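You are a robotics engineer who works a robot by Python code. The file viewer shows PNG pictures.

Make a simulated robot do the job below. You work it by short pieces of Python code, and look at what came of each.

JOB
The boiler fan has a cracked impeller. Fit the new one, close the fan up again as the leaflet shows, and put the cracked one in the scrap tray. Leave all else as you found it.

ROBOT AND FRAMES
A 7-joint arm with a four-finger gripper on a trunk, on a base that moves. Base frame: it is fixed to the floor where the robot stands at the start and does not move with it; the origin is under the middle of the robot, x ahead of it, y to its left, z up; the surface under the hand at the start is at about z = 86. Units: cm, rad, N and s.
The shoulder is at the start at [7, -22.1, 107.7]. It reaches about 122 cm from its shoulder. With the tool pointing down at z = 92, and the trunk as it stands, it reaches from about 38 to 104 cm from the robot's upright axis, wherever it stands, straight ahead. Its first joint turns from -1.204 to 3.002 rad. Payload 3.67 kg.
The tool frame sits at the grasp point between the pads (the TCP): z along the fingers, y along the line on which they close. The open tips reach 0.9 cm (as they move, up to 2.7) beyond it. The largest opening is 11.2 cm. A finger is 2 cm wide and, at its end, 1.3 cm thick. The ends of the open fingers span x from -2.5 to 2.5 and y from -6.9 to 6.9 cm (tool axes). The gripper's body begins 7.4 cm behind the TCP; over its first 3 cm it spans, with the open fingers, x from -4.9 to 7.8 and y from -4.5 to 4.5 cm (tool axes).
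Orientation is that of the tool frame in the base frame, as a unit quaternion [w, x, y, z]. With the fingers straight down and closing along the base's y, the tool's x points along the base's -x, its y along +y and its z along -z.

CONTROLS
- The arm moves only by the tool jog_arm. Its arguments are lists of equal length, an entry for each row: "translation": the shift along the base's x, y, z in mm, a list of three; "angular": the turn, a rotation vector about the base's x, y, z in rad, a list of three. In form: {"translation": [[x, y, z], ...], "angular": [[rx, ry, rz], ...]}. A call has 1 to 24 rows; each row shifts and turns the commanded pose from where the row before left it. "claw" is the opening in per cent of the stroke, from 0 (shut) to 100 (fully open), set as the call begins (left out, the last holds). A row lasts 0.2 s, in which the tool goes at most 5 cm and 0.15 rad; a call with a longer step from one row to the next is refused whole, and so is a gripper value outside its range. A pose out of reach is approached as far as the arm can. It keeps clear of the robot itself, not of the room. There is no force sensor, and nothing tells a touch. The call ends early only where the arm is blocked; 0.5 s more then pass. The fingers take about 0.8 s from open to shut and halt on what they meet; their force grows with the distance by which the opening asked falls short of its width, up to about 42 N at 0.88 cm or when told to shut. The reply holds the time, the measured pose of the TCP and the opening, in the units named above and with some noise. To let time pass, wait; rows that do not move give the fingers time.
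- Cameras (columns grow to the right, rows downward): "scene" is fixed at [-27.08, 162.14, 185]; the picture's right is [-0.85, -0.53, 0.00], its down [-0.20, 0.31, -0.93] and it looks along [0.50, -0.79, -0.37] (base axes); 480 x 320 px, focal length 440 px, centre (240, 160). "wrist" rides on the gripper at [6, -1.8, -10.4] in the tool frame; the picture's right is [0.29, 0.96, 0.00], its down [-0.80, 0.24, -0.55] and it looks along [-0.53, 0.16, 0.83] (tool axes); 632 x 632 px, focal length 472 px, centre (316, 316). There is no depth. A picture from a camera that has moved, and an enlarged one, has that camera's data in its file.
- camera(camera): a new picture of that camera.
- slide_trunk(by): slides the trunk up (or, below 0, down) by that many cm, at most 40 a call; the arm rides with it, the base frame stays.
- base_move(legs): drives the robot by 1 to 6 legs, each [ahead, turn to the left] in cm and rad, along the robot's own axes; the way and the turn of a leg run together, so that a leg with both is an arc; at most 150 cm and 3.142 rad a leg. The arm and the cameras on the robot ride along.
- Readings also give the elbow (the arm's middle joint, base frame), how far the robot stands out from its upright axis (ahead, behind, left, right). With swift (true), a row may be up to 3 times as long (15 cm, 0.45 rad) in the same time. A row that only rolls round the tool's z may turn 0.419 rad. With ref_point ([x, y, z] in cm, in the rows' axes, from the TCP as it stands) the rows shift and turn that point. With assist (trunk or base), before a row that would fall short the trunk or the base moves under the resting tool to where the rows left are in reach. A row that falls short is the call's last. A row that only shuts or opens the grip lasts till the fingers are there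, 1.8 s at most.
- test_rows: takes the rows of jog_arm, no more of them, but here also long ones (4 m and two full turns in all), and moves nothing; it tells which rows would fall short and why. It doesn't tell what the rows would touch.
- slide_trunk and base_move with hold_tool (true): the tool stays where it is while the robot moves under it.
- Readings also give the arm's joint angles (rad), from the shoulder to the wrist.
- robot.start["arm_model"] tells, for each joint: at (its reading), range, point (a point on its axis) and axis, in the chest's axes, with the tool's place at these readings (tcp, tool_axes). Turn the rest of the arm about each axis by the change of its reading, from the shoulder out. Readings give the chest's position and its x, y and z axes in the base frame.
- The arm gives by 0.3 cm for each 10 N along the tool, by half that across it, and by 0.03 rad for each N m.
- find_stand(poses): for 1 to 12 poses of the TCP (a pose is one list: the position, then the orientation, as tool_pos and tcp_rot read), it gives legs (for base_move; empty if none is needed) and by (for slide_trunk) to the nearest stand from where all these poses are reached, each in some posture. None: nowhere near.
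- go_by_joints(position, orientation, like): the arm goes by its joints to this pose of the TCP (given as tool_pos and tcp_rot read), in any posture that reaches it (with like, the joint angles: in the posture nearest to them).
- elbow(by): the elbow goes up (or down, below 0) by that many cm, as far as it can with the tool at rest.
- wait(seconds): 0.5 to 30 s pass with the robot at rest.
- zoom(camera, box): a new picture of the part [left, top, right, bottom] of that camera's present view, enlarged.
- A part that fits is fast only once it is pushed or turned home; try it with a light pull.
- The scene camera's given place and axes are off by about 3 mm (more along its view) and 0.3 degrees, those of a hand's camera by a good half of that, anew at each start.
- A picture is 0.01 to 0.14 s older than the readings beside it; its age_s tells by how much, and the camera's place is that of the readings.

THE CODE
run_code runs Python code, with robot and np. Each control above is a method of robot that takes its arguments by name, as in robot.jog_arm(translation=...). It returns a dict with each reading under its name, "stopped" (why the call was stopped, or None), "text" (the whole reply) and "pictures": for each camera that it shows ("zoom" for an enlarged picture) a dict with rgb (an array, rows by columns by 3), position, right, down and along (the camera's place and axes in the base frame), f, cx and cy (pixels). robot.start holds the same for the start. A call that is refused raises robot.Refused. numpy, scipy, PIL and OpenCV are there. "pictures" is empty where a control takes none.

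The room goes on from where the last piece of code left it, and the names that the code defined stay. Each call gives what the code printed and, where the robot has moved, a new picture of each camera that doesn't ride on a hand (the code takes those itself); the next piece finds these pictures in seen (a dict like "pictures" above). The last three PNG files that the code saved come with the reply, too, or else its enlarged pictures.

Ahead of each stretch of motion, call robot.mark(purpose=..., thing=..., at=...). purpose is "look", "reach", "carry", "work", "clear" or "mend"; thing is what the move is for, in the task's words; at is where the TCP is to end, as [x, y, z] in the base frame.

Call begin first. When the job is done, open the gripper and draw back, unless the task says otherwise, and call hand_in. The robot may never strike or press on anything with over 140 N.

Request:
begin()

```text
The code runs in /workdir/runs/start0.
t: 0.0
tool_pos: [69.19, -13.46, 124.82]
tcp_rot: [0.0, 0.0, 1.0, 0.0]
opening: 11.2
joint angles: [2.904, -0.017, 0.152, 1.627, -0.021, -1.278, 0.157]
elbow: [22.8, -20.53, 157.61]
trunk travel left (down, up): [-52.5, 31.5]
robot x, y, heading: [-0.08, 0.65, 0.003]
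stands out: [74.4, 28.0, 30.0, 30.0]
chest position: [-0.01, -0.02, 107.68]
chest axes: [[1.0, 0.0, -0.0001], [0.0, 1.0, 0.0002], [0.0001, -0.0002, 1.0]]
at 0 s; pictures: scene
```

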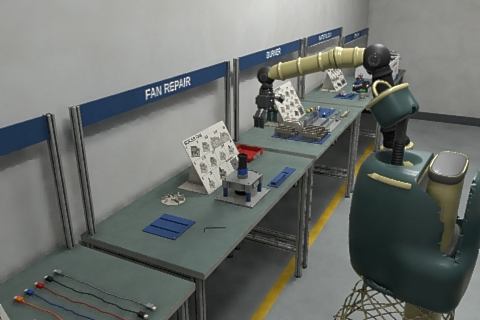

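```python
from PIL import Image
import json
def save(p,name):
    Image.fromarray(np.asarray(p['rgb']).astype(np.uint8)).save(name)
print(robot.start.keys())
print(robot.start['arm_model'])
r=robot.camera(camera='wrist'); save(r['pictures']['wrist'],'w0.png')
print({k:v for k,v in r['pictures']['wrist'].items() if k!='rgb'})
z=robot.zoom(camera='scene',box=[130,110,310,250]); save(z['pictures']['zoom'],'z0.png')
print({k:v for k,v in z['pictures']['zoom'].items() if k!='rgb'}, z['pictures']['zoom']['rgb'].shape)
z=robot.zoom(camera='scene',box=[175,115,255,195]); save(z['pictures']['zoom'],'z1.png')
```

```text
dict_keys(['stopped', 'text', 't', 'tool_pos', 'tcp_rot', 'opening', 'joint angles', 'elbow', 'trunk travel left (down, up)', 'robot x, y, heading', 'stands out', 'chest position', 'chest axes', 'pictures', 'arm_model'])
{'at': [2.90353, -0.01658, 0.15202, 1.62665, -0.02059, -1.27706, 0.1576], 'range': [[-1.15192, 2.96706], [-0.40143, 2.56563], [-2.56563, 2.56563], [0.03491, 2.51327], [-2.86234, 2.86234], [-2.00713, 2.00713], [-3.00197, 3.00197]], 'point': [[6.98, -13.59, 0.01], [6.98, -22.12, 0.01], [10.66, -21.86, 15.17], [22.75, -20.69, 49.68], [38.33, -18.29, 48.74], [69.18, -13.39, 39.29], [69.18, -13.39, 33.79]], 'axis': [[0.0, -1.0, 0.0002], [0.9718, -0.0001, -0.2357], [0.2357, 0.0169, 0.9717], [-0.1511, 0.9883, 0.0195], [0.9454, 0.1502, -0.2894], [0.157, -0.9876, 0.0002], [0.0002, -0.0002, -1.0]], 'slides': [False, False, False, False, False, False, False], 'tcp': [69.19, -13.39, 17.14], 'tool_axes': [[-1.0, 0.0, -0.0002], [0.0, 1.0, -0.0002], [0.0002, -0.0002, -1.0]]}
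{'position': array([ 63.22, -15.23, 135.06]), 'right': array([-2.883e-01,  9.575e-01,  6.000e-04]), 'down': array([0.7971, 0.2397, 0.5543]), 'along': array([ 0.5306,  0.1602, -0.8323]), 'f': 471.7, 'cx': 316.0, 'cy': 316.0, 'age_s': 0.112}
{'position': array([-27.08, 162.14, 185.  ]), 'right': array([-0.8451, -0.5346,  0.    ]), 'down': array([-0.1958,  0.3096, -0.9305]), 'along': array([ 0.4975, -0.7863, -0.3663]), 'f': 1004.8, 'cx': 285.7, 'cy': 114.3, 'age_s': 0.097} (320, 480, 3)
at 0 s; pictures: w0.png, z0.png, z1.png
```

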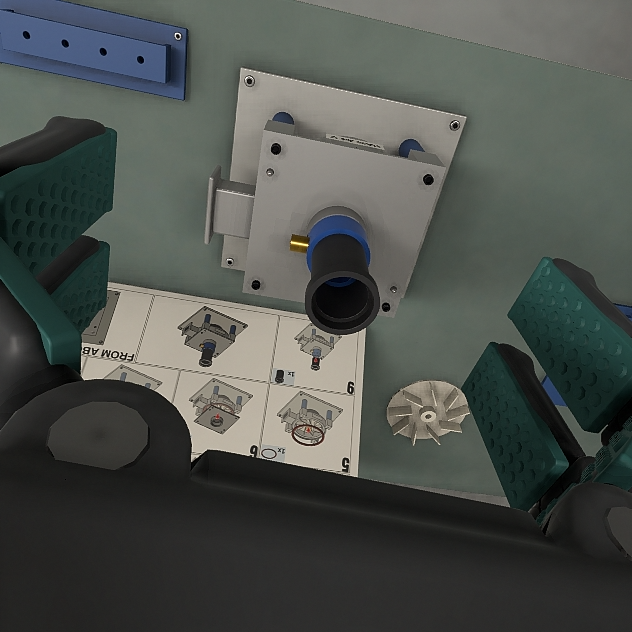

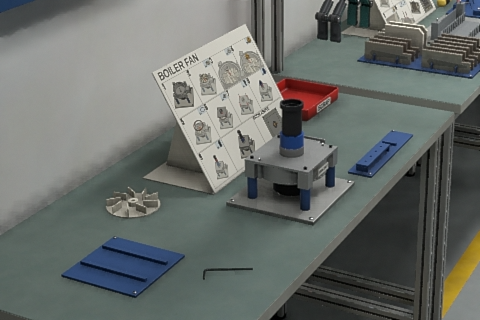

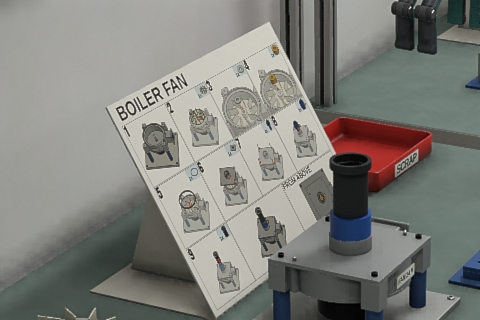

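```python
def zoom(cam,box,name,up=1):
    z=robot.zoom(camera=cam,box=box)['pictures']['zoom']
    im=Image.fromarray(np.asarray(z['rgb']).astype(np.uint8))
    if up!=1: im=im.resize((int(im.width*up),int(im.height*up)),Image.LANCZOS)
    im.save(name); return z
z=zoom('scene',[180,118,240,158],'z0.png',2)
z=zoom('scene',[190,155,250,195],'z1.png',2)
z=zoom('scene',[205,145,285,215],'z2.png',2)
```

```text
at 0 s; pictures: z0.png, z1.png, z2.png
```

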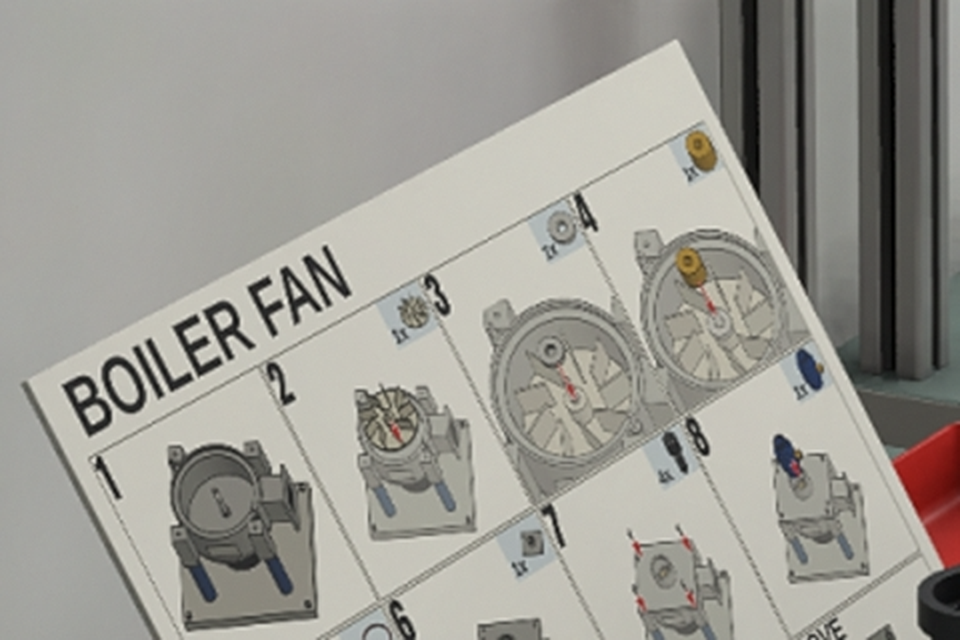

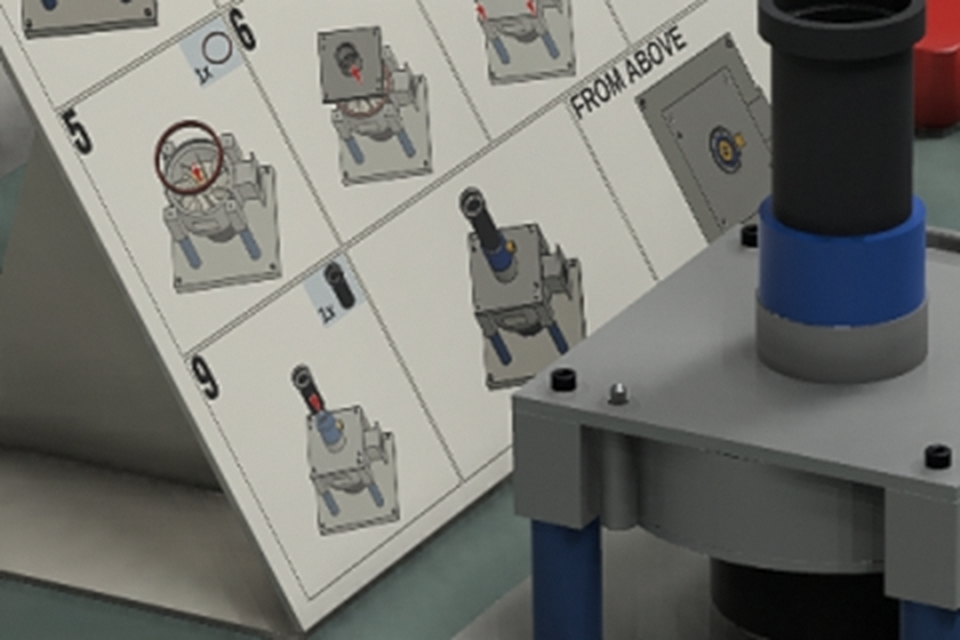

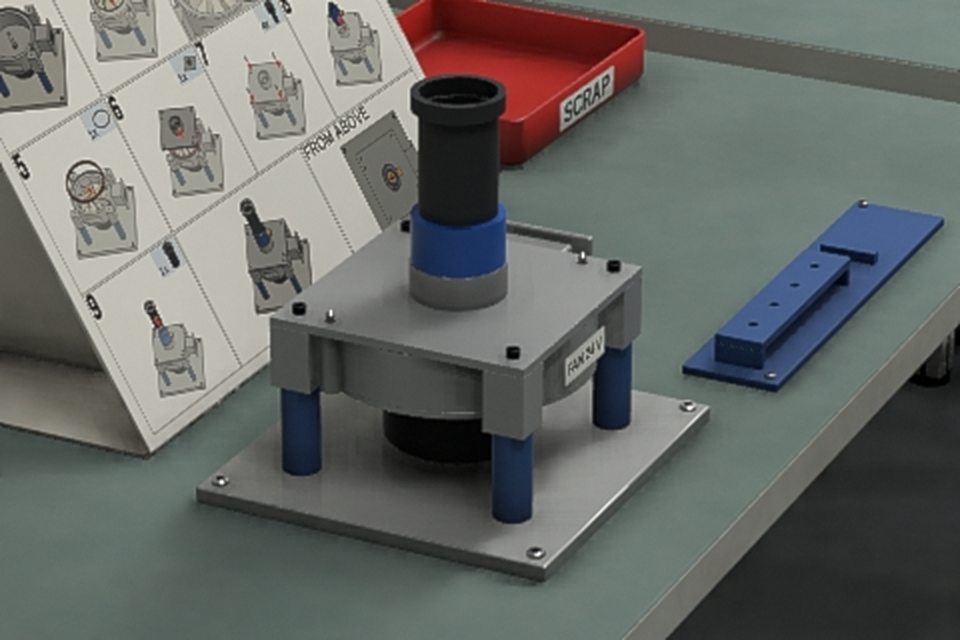

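```python
z=zoom('wrist',[180,50,480,350],'z0.png',1.5)
z=zoom('wrist',[170,290,380,500],'z1.png',1.5)
z=zoom('wrist',[60,270,230,440],'z2.png',1.5)
```

```text
at 0 s; pictures: z0.png, z1.png, z2.png
```

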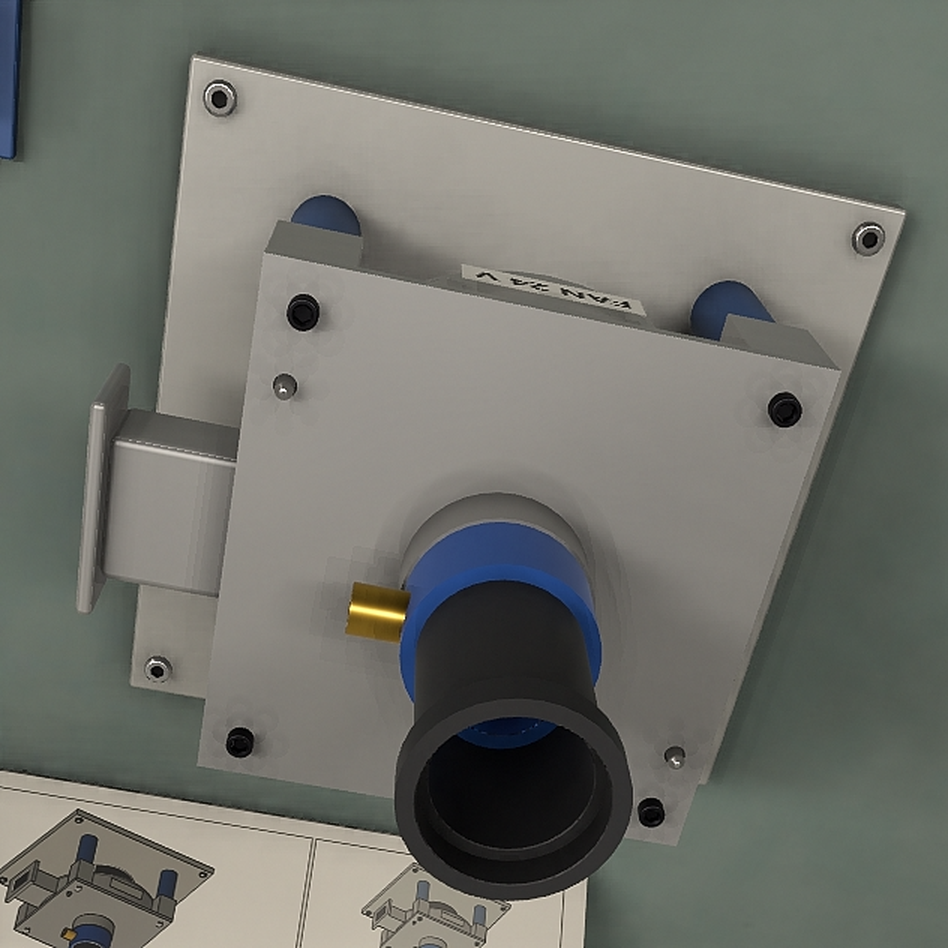

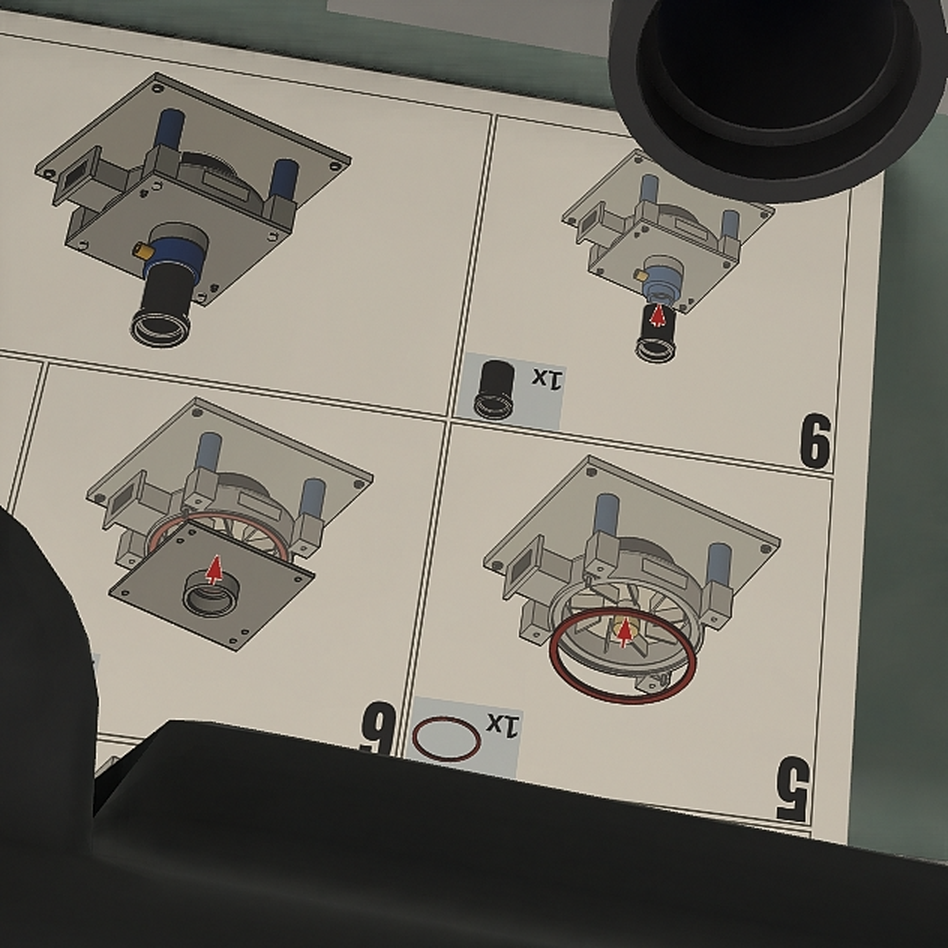

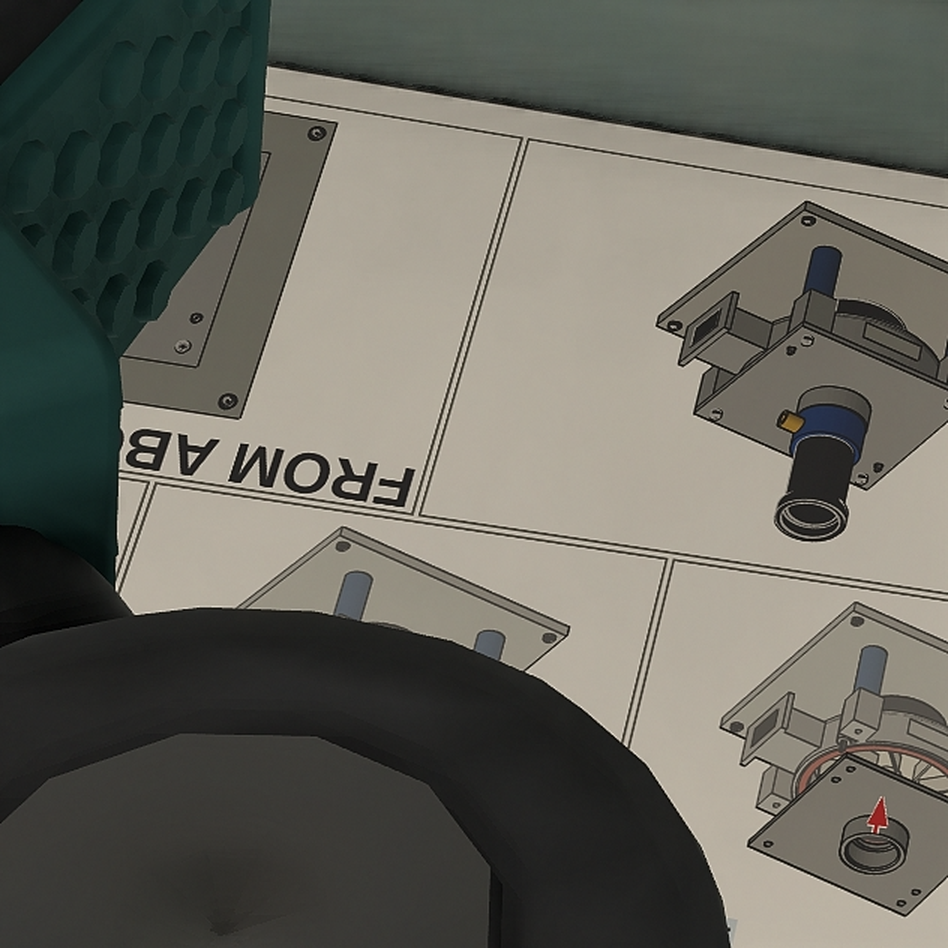

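```python
z=zoom('scene',[135,180,235,250],'z0.png',2)
z=zoom('scene',[255,155,315,195],'z1.png',2)
z=zoom('wrist',[0,0,200,200],'z2.png',1.5)
```

```text
at 0 s; pictures: z0.png, z1.png, z2.png
```

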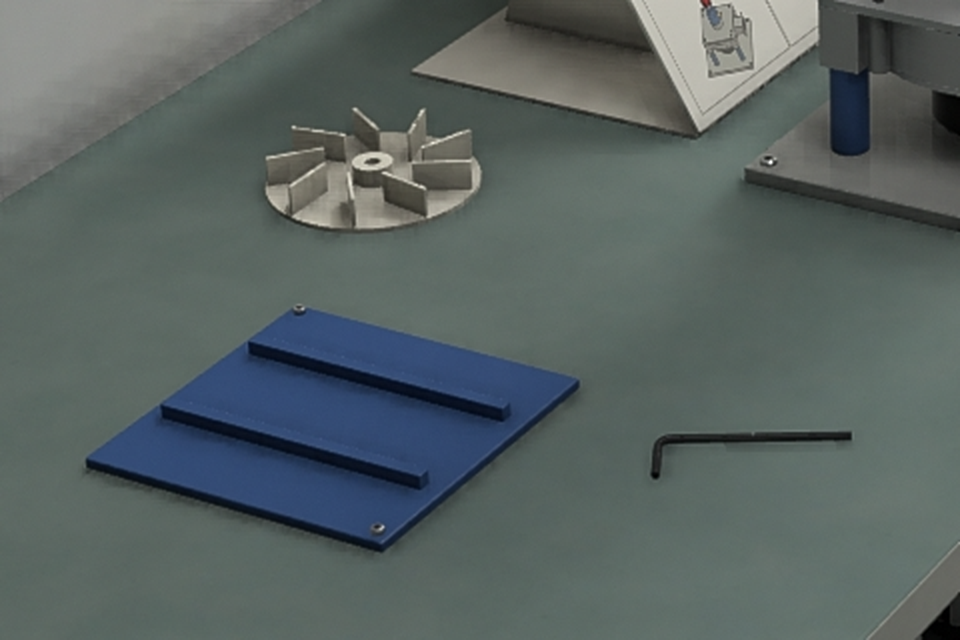

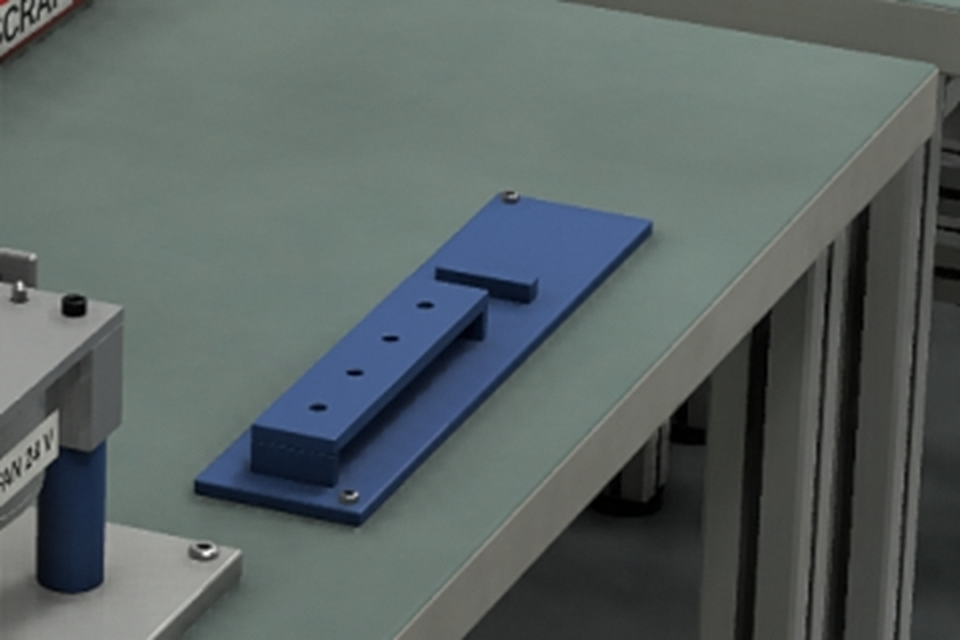

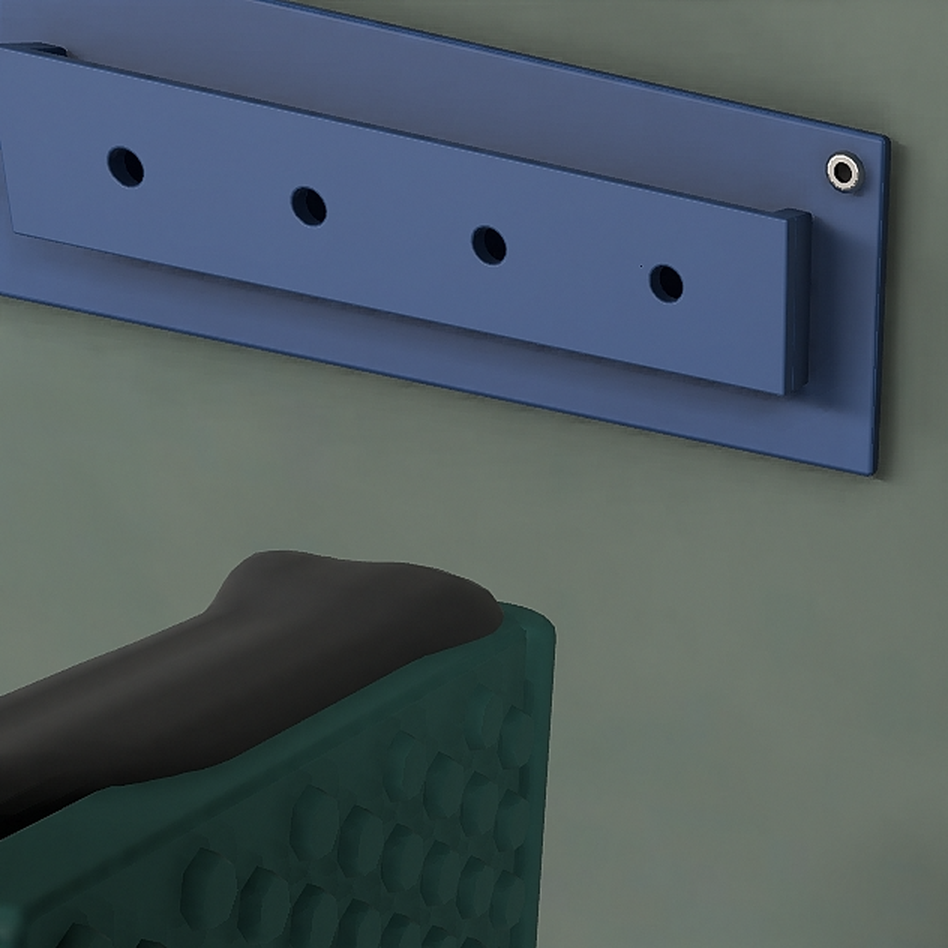

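```python
z=zoom('wrist',[375,360,485,470],'z0.png',1.5)
z=zoom('wrist',[235,115,340,220],'z1.png',1.5)
z=zoom('scene',[205,120,235,145],'z2.png',2)
```

```text
at 0 s; pictures: z0.png, z1.png, z2.png
```

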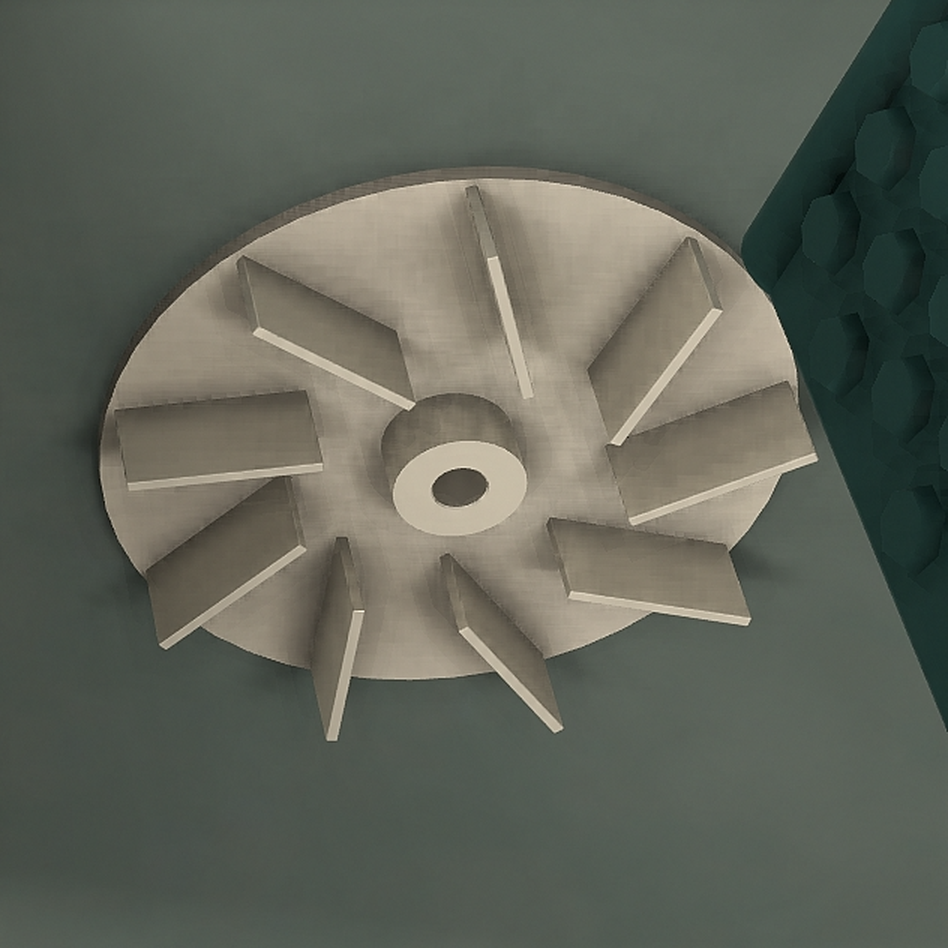

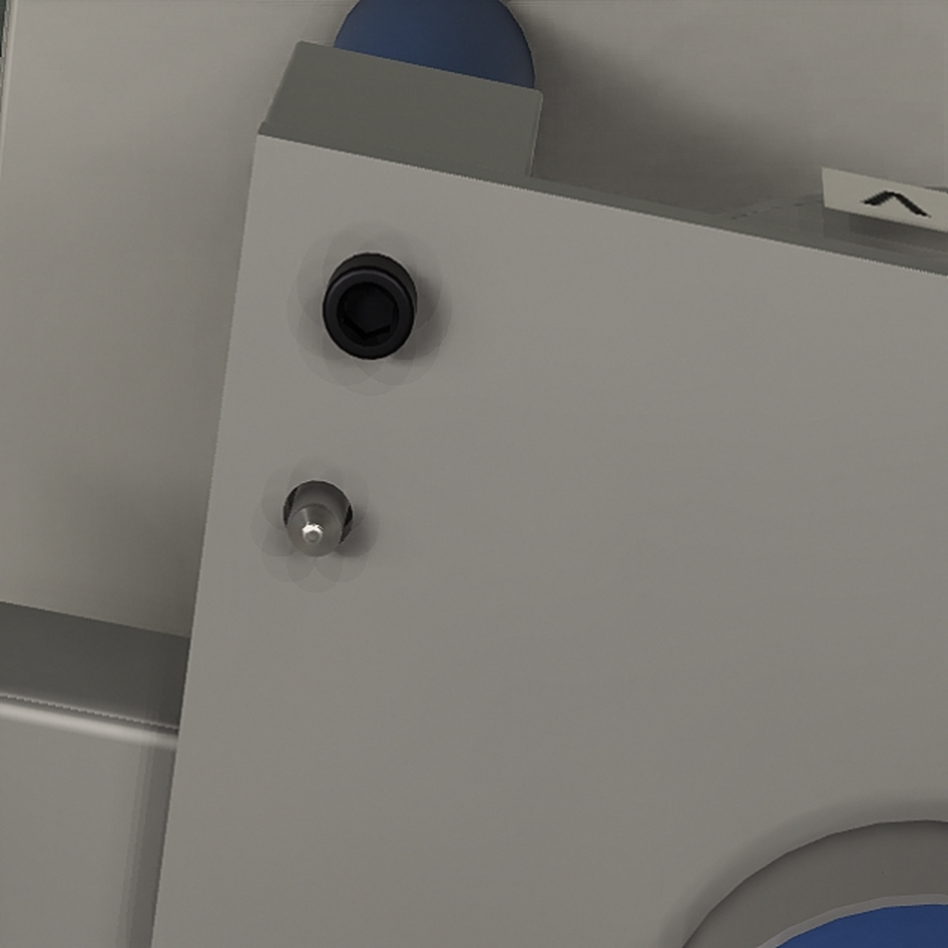

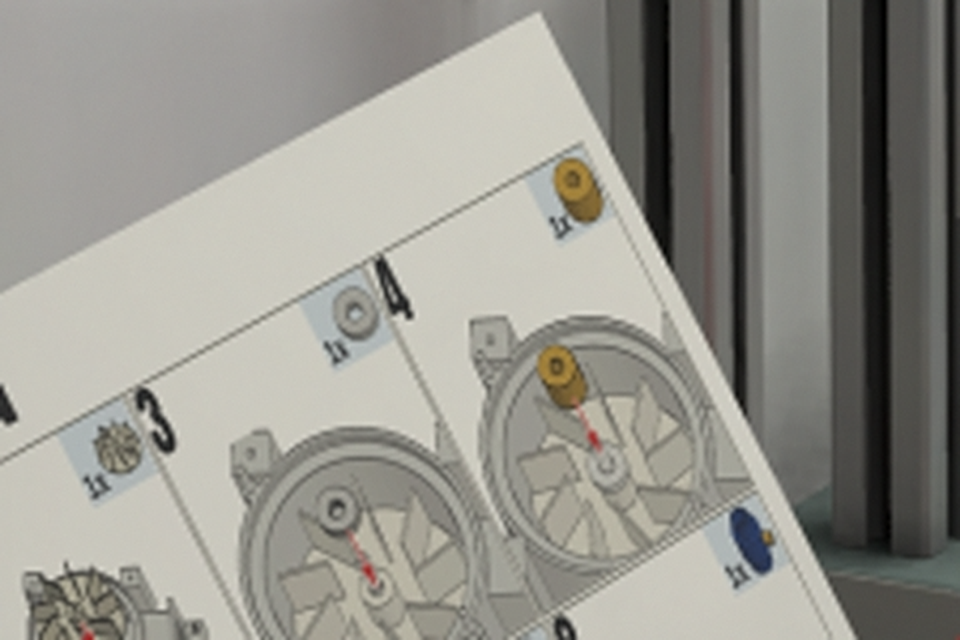

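```python
import cv2
from scipy.spatial.transform import Rotation as Rot
from scipy.optimize import least_squares
np.set_printoptions(precision=3,suppress=True,linewidth=160)
def zoom(cam,box,name=None,up=1,gamma=1):
    z=dict(robot.zoom(camera=cam,box=[float(b) for b in box])['pictures']['zoom'])
    a=np.asarray(z['rgb']).astype(np.uint8)
    if gamma!=1: a=(255*(a/255.)**gamma).astype(np.uint8)
    im=Image.fromarray(a)
    if up!=1:
        im=im.resize((int(im.width*up),int(im.height*up)),Image.LANCZOS)
        z['f']=z['f']*up; z['cx']=z['cx']*up; z['cy']=z['cy']*up
    z['rgb']=np.asarray(im)
    if name: im.save(name)
    return z
def ray(p,u,v):
    d=np.array(p['along'])+np.array(p['right'])*(u-p['cx'])/p['f']+np.array(p['down'])*(v-p['cy'])/p['f']
    return np.array(p['position'],float),d/np.linalg.norm(d)
def hit(p,u,v,z):
    o,d=ray(p,u,v); return o+d*(z-o[2])/d[2]
def proj(p,X):
    X=np.asarray(X,float)-np.array(p['position'])
    w=X@np.array(p['along'])
    return np.stack([p['cx']+p['f']*(X@np.array(p['right']))/w,p['cy']+p['f']*(X@np.array(p['down']))/w],-1)
def tri(*obs):
    A=np.zeros((3,3));b=np.zeros(3);rs=[]
    for p,u,v in obs:
        o,d=ray(p,u,v);M=np.eye(3)-np.outer(d,d);A+=M;b+=M@o;rs.append((o,M))
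    X=np.linalg.solve(A,b)
    return X,[round(float(np.linalg.norm(M@(X-o))),3) for o,M in rs]
S=zoom('scene',[205,145,285,215],None,2)
W=zoom('wrist',[180,50,480,350],None,1.5)
print(S['f'],S['cx'],S['cy'],W['f'],W['cx'],W['cy'])
pts={'scr near-right':((614,264),(303,314)),'scr near-left':((513,350),(785,411)),'scr far-left':((299,307),(651,814)),'scr far-right':((406,224),(239,743)),
'pin nr':((582,254),(284,388)),'pin fl':((330,313),(675,759)),
'cover nr':((641,266),(265,254)),'cover nl':((530,372),(839,371)),'cover fl':((271,319),(678,845)),
'base nr':((710,407),(194,56)),'base nl':((545,569),(906,212)),
'bolt nr':((688,405),(219,99)),'bolt nl':((536,551),(870,240)),'pipe top':((458,92),(514,799))}
for k,(s,w) in pts.items(): print(k,*tri((S,*s),(W,*w)))
```

```text
4019.2 434.2 137.2 1490.6999999999998 429.75 840.5999999999999
scr near-right [ 73.389 -15.404  97.237] [0.111, 0.111]
scr near-left [72.27  -2.926 97.079] [0.167, 0.167]
scr far-left [84.929 -1.629 96.946] [0.248, 0.248]
scr far-right [ 86.074 -14.182  97.084] [0.293, 0.293]
pin nr [ 75.341 -15.392  97.361] [0.192, 0.192]
pin fl [82.902 -1.673 97.042] [0.287, 0.287]
cover nr [ 72.364 -16.635  96.908] [0.115, 0.115]
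cover nl [70.851 -1.966 96.607] [0.023, 0.023]
cover fl [85.913 -0.289 96.546] [0.184, 0.184]
base nr [ 69.836 -20.194  87.545] [0.006, 0.006]
base nl [67.865  1.172 87.246] [0.057, 0.057]
bolt nr [ 70.697 -19.242  87.827] [0.029, 0.029]
bolt nl [68.876  0.365 87.657] [0.079, 0.079]
pipe top [ 79.11   -8.549 108.276] [0.308, 0.308]
at 0 s; pictures: 017_zoom.png, 018_zoom.png
```

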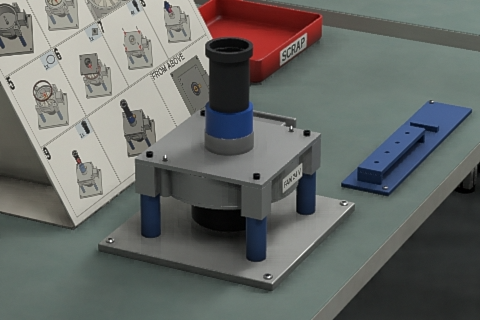

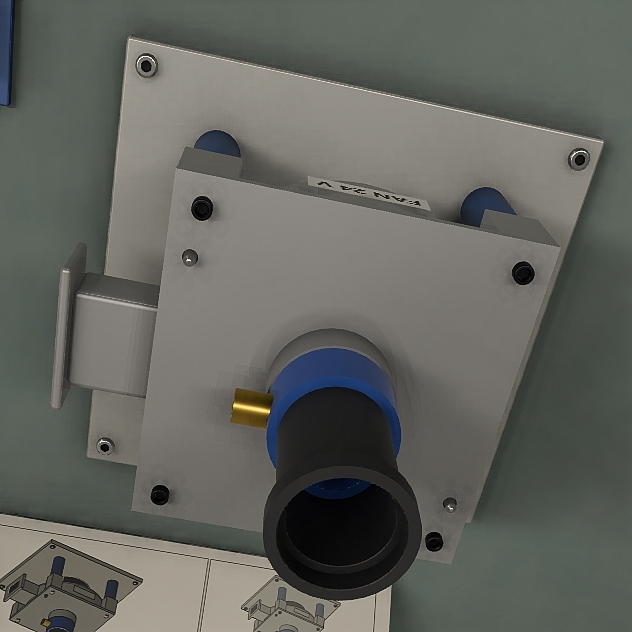

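```python
G=zoom('scene',[240,75,300,135],'z0.png',2)
T=zoom('scene',[135,180,235,250],None,2)
K=zoom('scene',[198,218,232,240],'z1.png',2)
WI=zoom('wrist',[375,360,485,470],None,1.5)
print('impeller hub',tri((T,373,161),(WI,460,487)))
for n,(u,v) in {'key long end':(851,436),'key bend':(660,440),'key short end':(656,475),'rack2 a':(88,462),'rack2 b':(383,546),'rack2 c':(579,381),'rack2 d':(301,306),'rail1a':(250,343),'rail1b':(507,405),'rail2a':(162,404),'rail2b':(425,473)}.items(): print(n,hit(T,u,v,86.8))
W0=robot.camera(camera='wrist')['pictures']['wrist']
Image.fromarray(W0['rgb']).resize((1264,1264),Image.LANCZOS).save('z2.png')
```

```text
impeller hub (array([105.531,  14.116,  87.603]), [0.246, 0.246])
key long end [68.327 23.173 86.8  ]
key bend [75.842 28.371 86.8  ]
key short end [74.07  31.073 86.8  ]
rack2 a [97.529 44.506 86.8  ]
rack2 b [80.863 42.768 86.8  ]
rack2 c [82.606 25.925 86.8  ]
rack2 d [99.299 27.382 86.8  ]
rail1a [98.875 31.686 86.8  ]
rail1b [84.124 29.664 86.8  ]
rail2a [98.37  38.562 86.8  ]
rail2b [83.385 36.75  86.8  ]
at 0 s; pictures: z0.png, z1.png, z2.png
```

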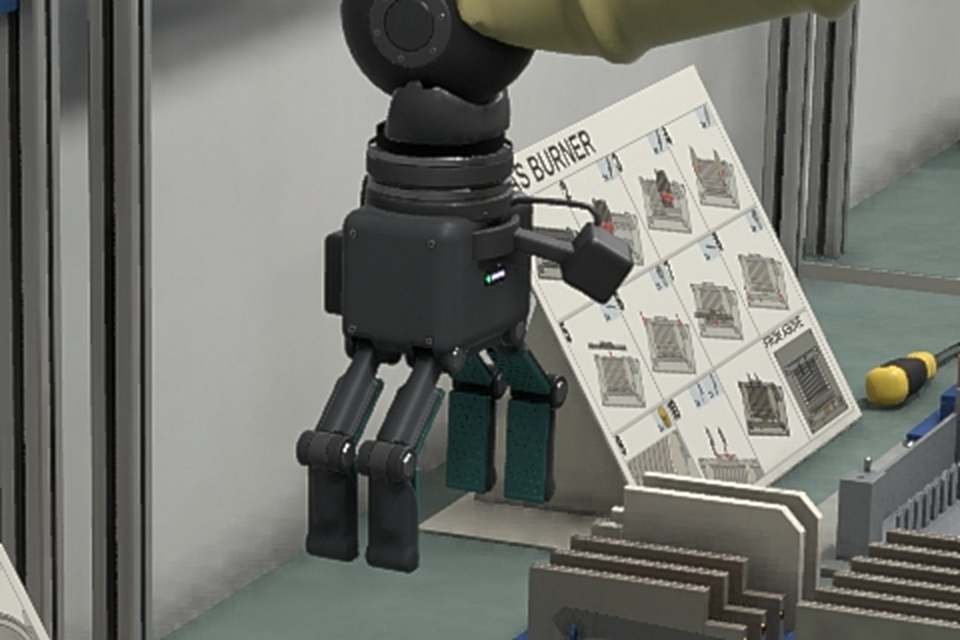

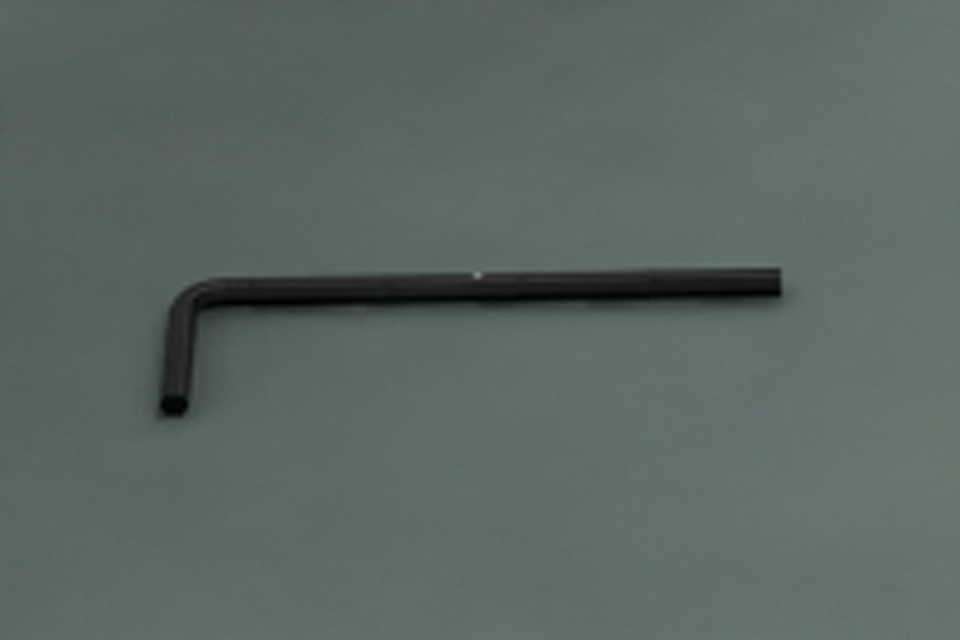

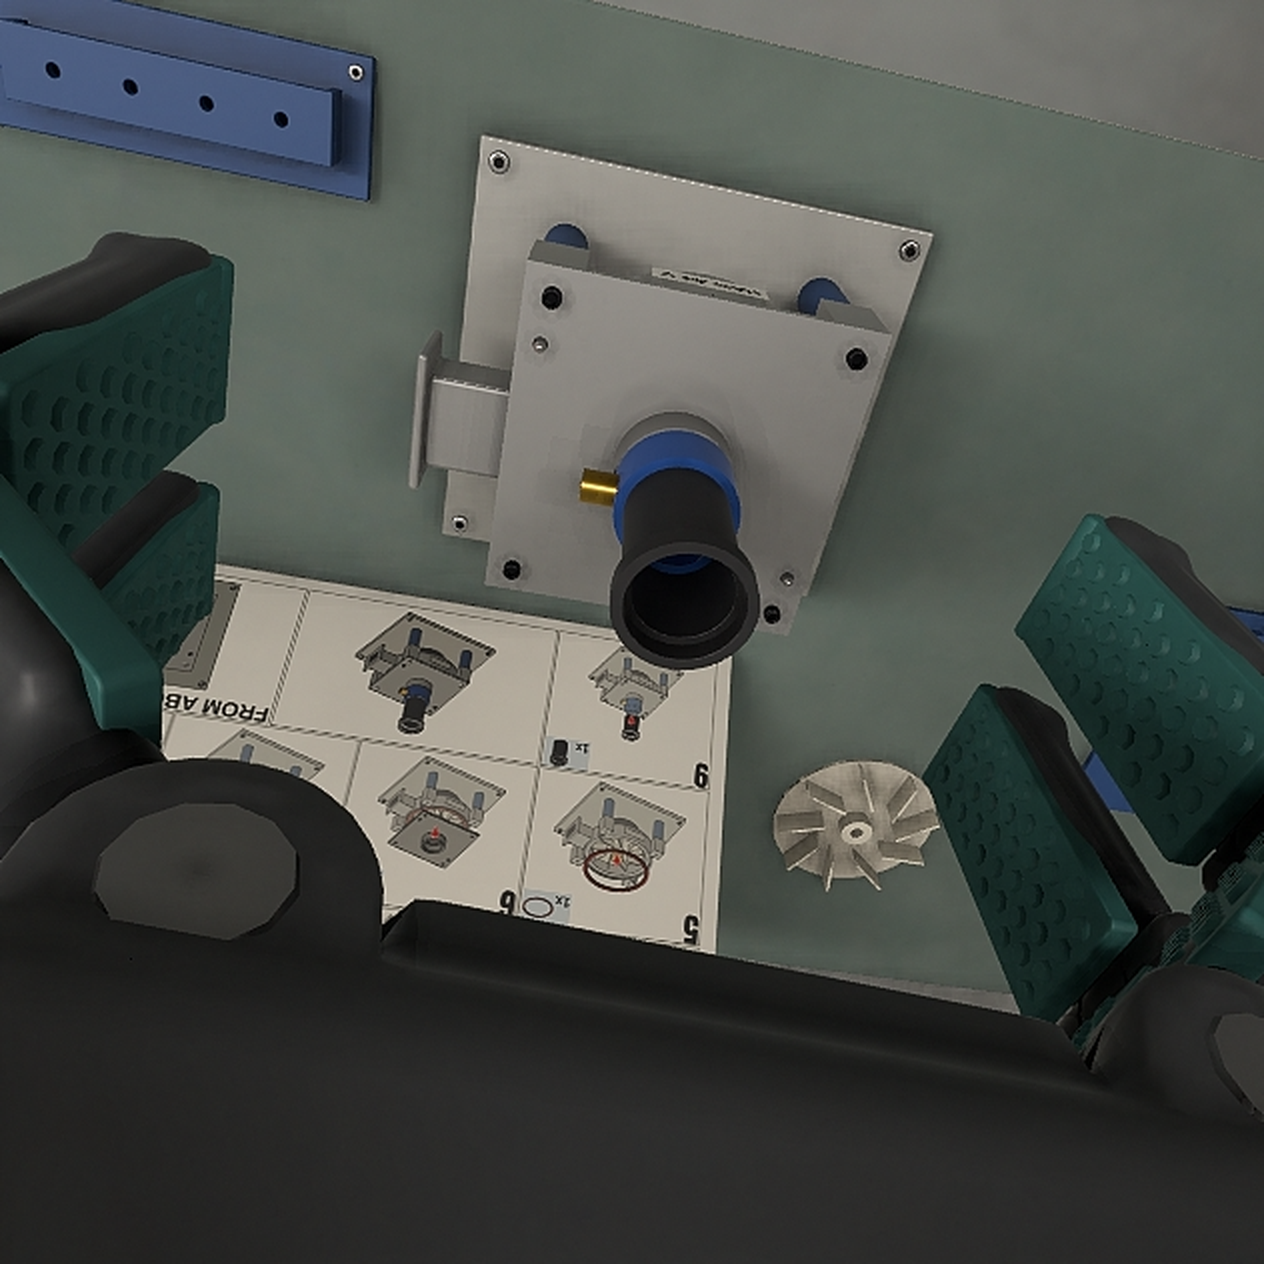

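```python
def q2R(q): return Rot.from_quat([q[1],q[2],q[3],q[0]]).as_matrix()
def R2q(R):
    q=Rot.from_matrix(R).as_quat(); return [q[3],q[0],q[1],q[2]]
r=robot.camera(camera='wrist'); print(r.keys()); print(r['text'])
P0=np.array(robot.start['tool_pos']);R0=q2R(robot.start['tcp_rot'])
def tool_ray(p,u,v,P,R):
    o,d=ray(p,u,v); return R.T@(o-P),R.T@d
for n,(u,v),y in [('L near tip x+',(233,259),-5.6),('L near tip x-',(224,418),-5.6),('L far tip x+',(218,486),-5.6),('L far tip x-',(212,612),-5.6),('R near x+',(1088,516),5.6),('R near x-',(1016,630),5.6),('R far x+',(981,686),5.6),('R far x-',(922,780),5.6),('R near base x-',(1170,860),5.6),('R far base x+',(1110,925),5.6)]:
    o,d=tool_ray(W0,u/2,v/2,P0,R0); print(n,o+d*(y-o[1])/d[1])
RK=zoom('scene',[255,155,315,195],None,2); WR=zoom('wrist',[0,0,200,200],None,1.5)
for s,w in [((318,407),(666,283)),((355,372),(489,245)),((390,338),(309,205)),((425,304),(126,166)),((349,494),(843,172)),((360,513),(889,137)),((196,481),(875,473))]: print(tri((RK,*s),(WR,*w)))
for n,(u,v,z) in {'rail a':(437,268,87.8),'rail b':(532,283,87.8),'end a':(502,192,87),'end b':(653,222,87)}.items(): print(n,hit(RK,u,v,z))
Z=zoom('scene',[130,110,310,250],'z0.png',2)
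```

```text
dict_keys(['stopped', 'text', 'taken', 'pictures'])
taken
L near tip x+ [ 2.164 -5.6    1.623]
L near tip x- [ 0.075 -5.6    1.666]
L far tip x+ [-0.911 -5.6    1.599]
L far tip x- [-3.099 -5.6    1.686]
R near x+ [2.329 5.6   0.937]
R near x- [0.449 5.6   0.937]
R far x+ [-0.583  5.6    0.929]
R far x- [-2.521  5.6    0.919]
R near base x- [ 0.58   5.6   -3.508]
R far base x+ [-0.502  5.6   -3.484]
(array([ 71.521, -28.438,  89.151]), [0.009, 0.009])
(array([ 71.793, -31.528,  89.205]), [0.015, 0.015])
(array([ 72.069, -34.6  ,  89.253]), [0.011, 0.011])
(array([ 72.342, -37.662,  89.332]), [0.032, 0.032])
(array([ 69.03 , -25.973,  87.549]), [0.018, 0.018])
(array([ 68.261, -25.296,  87.32 ]), [0.021, 0.021])
(array([ 74.042, -24.742,  87.26 ]), [0.021, 0.021])
rail a [ 75.028 -43.973  87.8  ]
rail b [ 71.588 -44.555  87.8  ]
end a [ 77.12  -53.283  87.   ]
end b [ 71.217 -53.647  87.   ]
at 0 s; pictures: z0.png
```

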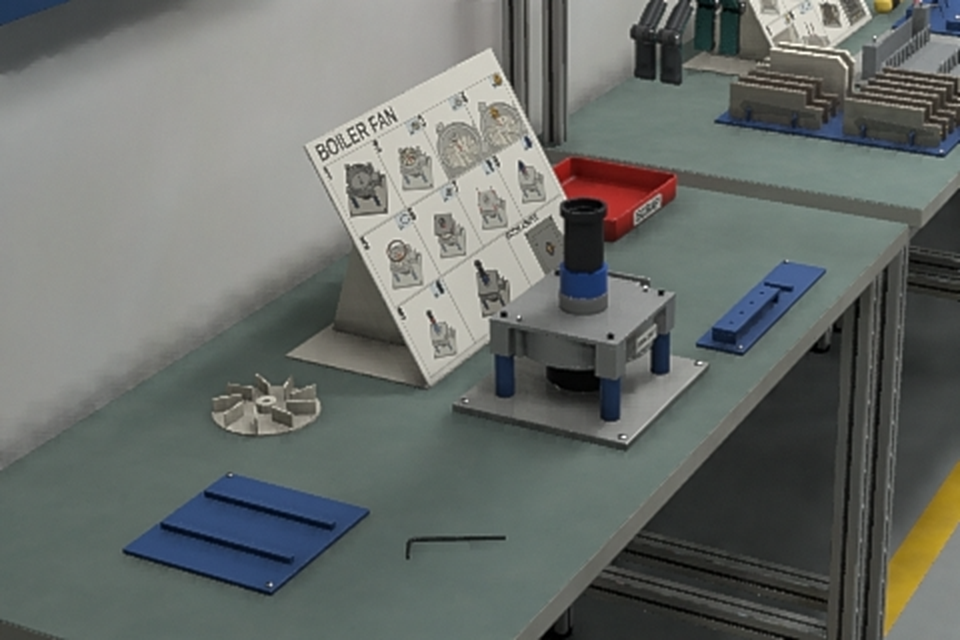

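```python
for n,(u,v,z) in {'leaf bl':(428,386,86.6),'tray near':(614,240,86.6),'tray right top':(676,174,89.6),'tray far top':(570,156,89.6),'tray near top':(614,220,89.6),'table corner':(908,226,86.6),'table edge':(530,630,86.6),'stand':(287,355,86.7)}.items(): print(n,hit(Z,u,v,z))
for n,(u,v,z) in {'edge a':(295,0,86.6),'edge b':(632,79,86.6),'leaf bl':(365,321,86.8),'leaf bottom':(110,282,86.8)}.items(): print(n,hit(W0,u,v,z))
print(tri((Z,428,386),(W0,366,321)))
# leaflet top: on the vertical plane through the bottom-left corner
o,d=ray(Z,305,146);n=np.array([-np.sin(0.096),np.cos(0.096),0]);b=hit(Z,428,386,86.6);print('leaf top left',o+d*((b-o)@n)/(d@n))
AM=robot.start['arm_model']
def fk(q,chest=None,CA=np.eye(3)):
    T=np.eye(4)
    for i in range(7):
        a=np.array(AM['axis'][i]);a=a/np.linalg.norm(a);p=np.array(AM['point'][i])
        R=Rot.from_rotvec(a*(q[i]-AM['at'][i])).as_matrix();M=np.eye(4);M[:3,:3]=R;M[:3,3]=p-R@p;T=T@M
    P=T[:3,:3]@np.array(AM['tcp'])+T[:3,3];R=T[:3,:3]@np.array(AM['tool_axes']).T
    if chest is not None: P=CA@P+chest;R=CA@R
    return P,R
print(fk(robot.start['joint angles'],np.array(robot.start['chest position'])))
RD=np.diag([-1.,1,-1])
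def Rz(a): return Rot.from_rotvec([0,0,a]).as_matrix()
def Rv(v): return Rot.from_rotvec(v).as_matrix()
def Ry(psi): return Rz(psi)@RD
print(robot.find_stand(poses=[[79,-8.5,108,0,0,1,0],[105.5,14,89,0,0,1,0],[90,35,91,0,0,1,0],[103,-58,92,0,0,1,0],[72,-33,92,0,0,1,0],[72,26,89,0,0,1,0]])['text'])
```

```text
leaf bl [94.462 -0.053 86.6  ]
tray near [ 99.628 -48.621  86.6  ]
tray right top [101.278 -67.965  89.6  ]
tray far top [117.78  -66.439  89.6  ]
tray near top [ 99.418 -48.229  89.6  ]
table corner [ 68.923 -74.024  86.6  ]
table edge [57.712 34.997 86.6  ]
stand [112.86    2.211  86.7  ]
edge a [ 63.6   -16.961  86.6  ]
edge b [60.469 14.499 86.6  ]
leaf bl [92.952  0.083 86.8  ]
leaf bottom [ 96.354 -30.454  86.8  ]
(array([93.572,  0.458, 86.695]), [0.521, 0.521])
leaf top left [109.273   1.373 112.57 ]
(array([ 69.141, -13.411, 124.829]), array([[-1.   , -0.001, -0.001],
       [-0.001,  1.   , -0.001],
       [ 0.001, -0.001, -1.   ]]))
legs: [[0.0, 0.244], [30.92, 0.0], [0.0, -0.244]]
by: 0.0
at 0 s; pictures: scene
```

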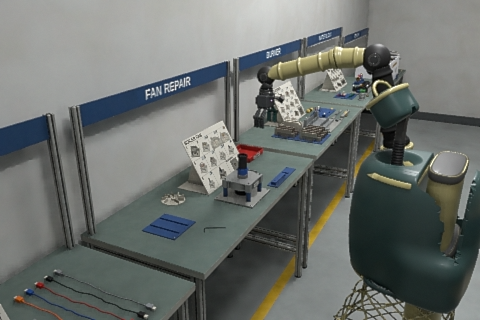

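```python
LOG=[]
class St: pass
st=St()
def upd(r):
    st.r=r; st.Pm=np.array(r['tool_pos'],float); st.Rm=q2R(r['tcp_rot']); st.q=np.array(r['joint angles']); st.open=r['opening']; st.t=r['t']
    return r
def yaw(R):
    x=-R[:,0]; return np.arctan2(x[1],x[0])
def rep():
    r=st.r
    print('t',r['t'],'P',st.Pm,'err',st.Pm-st.P,'rot err',Rot.from_matrix(st.Rm@st.R.T).as_rotvec(),'open',st.open,'q',st.q,'stopped',r['stopped'])
VIEWS={}
def look(key,name=None,up=1.5):
    p=dict(robot.camera(camera='wrist')['pictures']['wrist']); p['P']=st.Pm.copy(); p['R']=st.Rm.copy(); p['Pc']=st.P.copy(); p['Rc']=st.R.copy(); p['open']=st.open; VIEWS[key]=p
    if name: Image.fromarray(p['rgb']).resize((int(632*up),)*2,Image.LANCZOS).save(name)
    return p
upd(robot.start); st.P=st.Pm.copy(); st.R=RD.copy()
look('start')
# keep sharp tiles of this view for later calibration
def tile(X,size=40,name=None,up=1,gamma=1,view=None):
    p=view if view is not None else list(VIEWS.values())[-1]
    u,v=proj(p,X); u=min(max(u,size/2),632-size/2); v=min(max(v,size/2),632-size/2)
    z=zoom('wrist',[u-size/2,v-size/2,u+size/2,v+size/2],name,up,gamma); return z
FEAT={'sNR':[73.39,-15.40,97.1],'sNL':[72.27,-2.93,97.1],'sFL':[84.93,-1.63,97.1],'sFR':[86.07,-14.18,97.1],'pNR':[75.34,-15.39,97.3],'pFL':[82.9,-1.67,97.3]}
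VIEWS['start']['tiles']={k:tile(X,106) for k,X in FEAT.items()}
VIEWS['start']['W']=W
robot.mark(purpose='reach',thing='boiler fan',at=[87.2,-13.5,124.8])
r=upd(robot.base_move(legs=[[18,0]])); print(r['text']); st.P=st.Pm.copy(); st.R=st.Rm.copy()
look('b1','z0.png',2)
```

```text
t: 2.0
tool_pos: [87.11, -14.03, 124.81]
tcp_rot: [0.0, 0.002, 1.0, 0.0]
opening: 11.2
joint angles: [2.904, -0.016, 0.152, 1.627, -0.021, -1.278, 0.157]
elbow: [40.79, -21.14, 157.34]
trunk travel left (down, up): [-52.5, 31.5]
robot x, y, heading: [17.62, 0.05, -0.003]
stands out: [74.3, 28.0, 30.0, 30.0]
chest position: [18.0, 0.09, 107.73]
chest axes: [[1.0, -0.0069, 0.0002], [0.0069, 1.0, 0.0002], [-0.0002, -0.0002, 1.0]]
at 2 s; pictures: scene, z0.png
```

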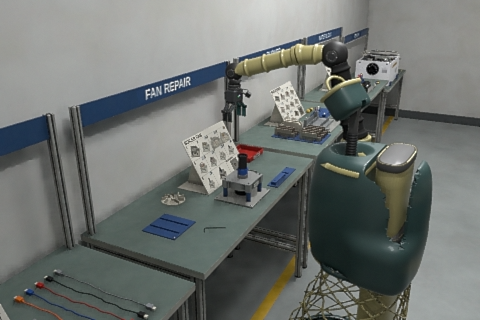

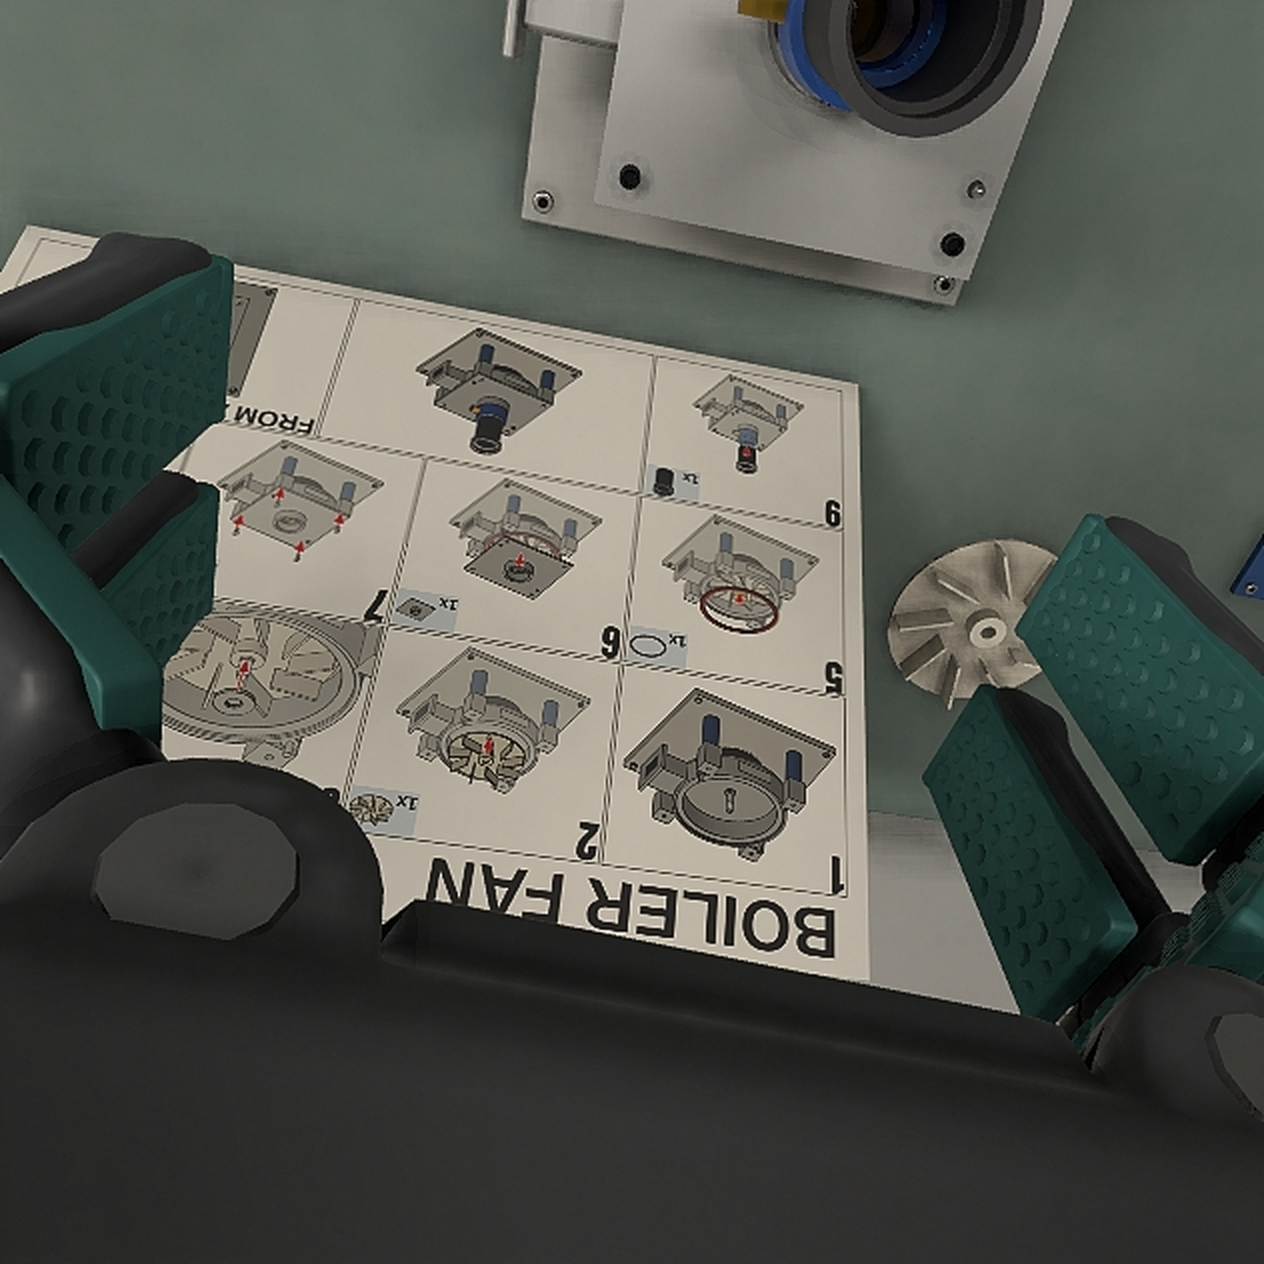

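```python
def zr(box,name):
    z=zoom('wrist',box,None,1.6); Image.fromarray(z['rgb'][::-1,::-1]).save(name)
zr([305,325,425,445],'z0.png'); zr([80,280,200,400],'z1.png'); zr([100,200,206,306],'z2.png')
VIEWS['b1']['tiles']={k:tile(FEAT[k],106) for k in ['sFL','sFR','pFL']}
```

```text
at 2 s; pictures: z0.png, z1.png, z2.png
```

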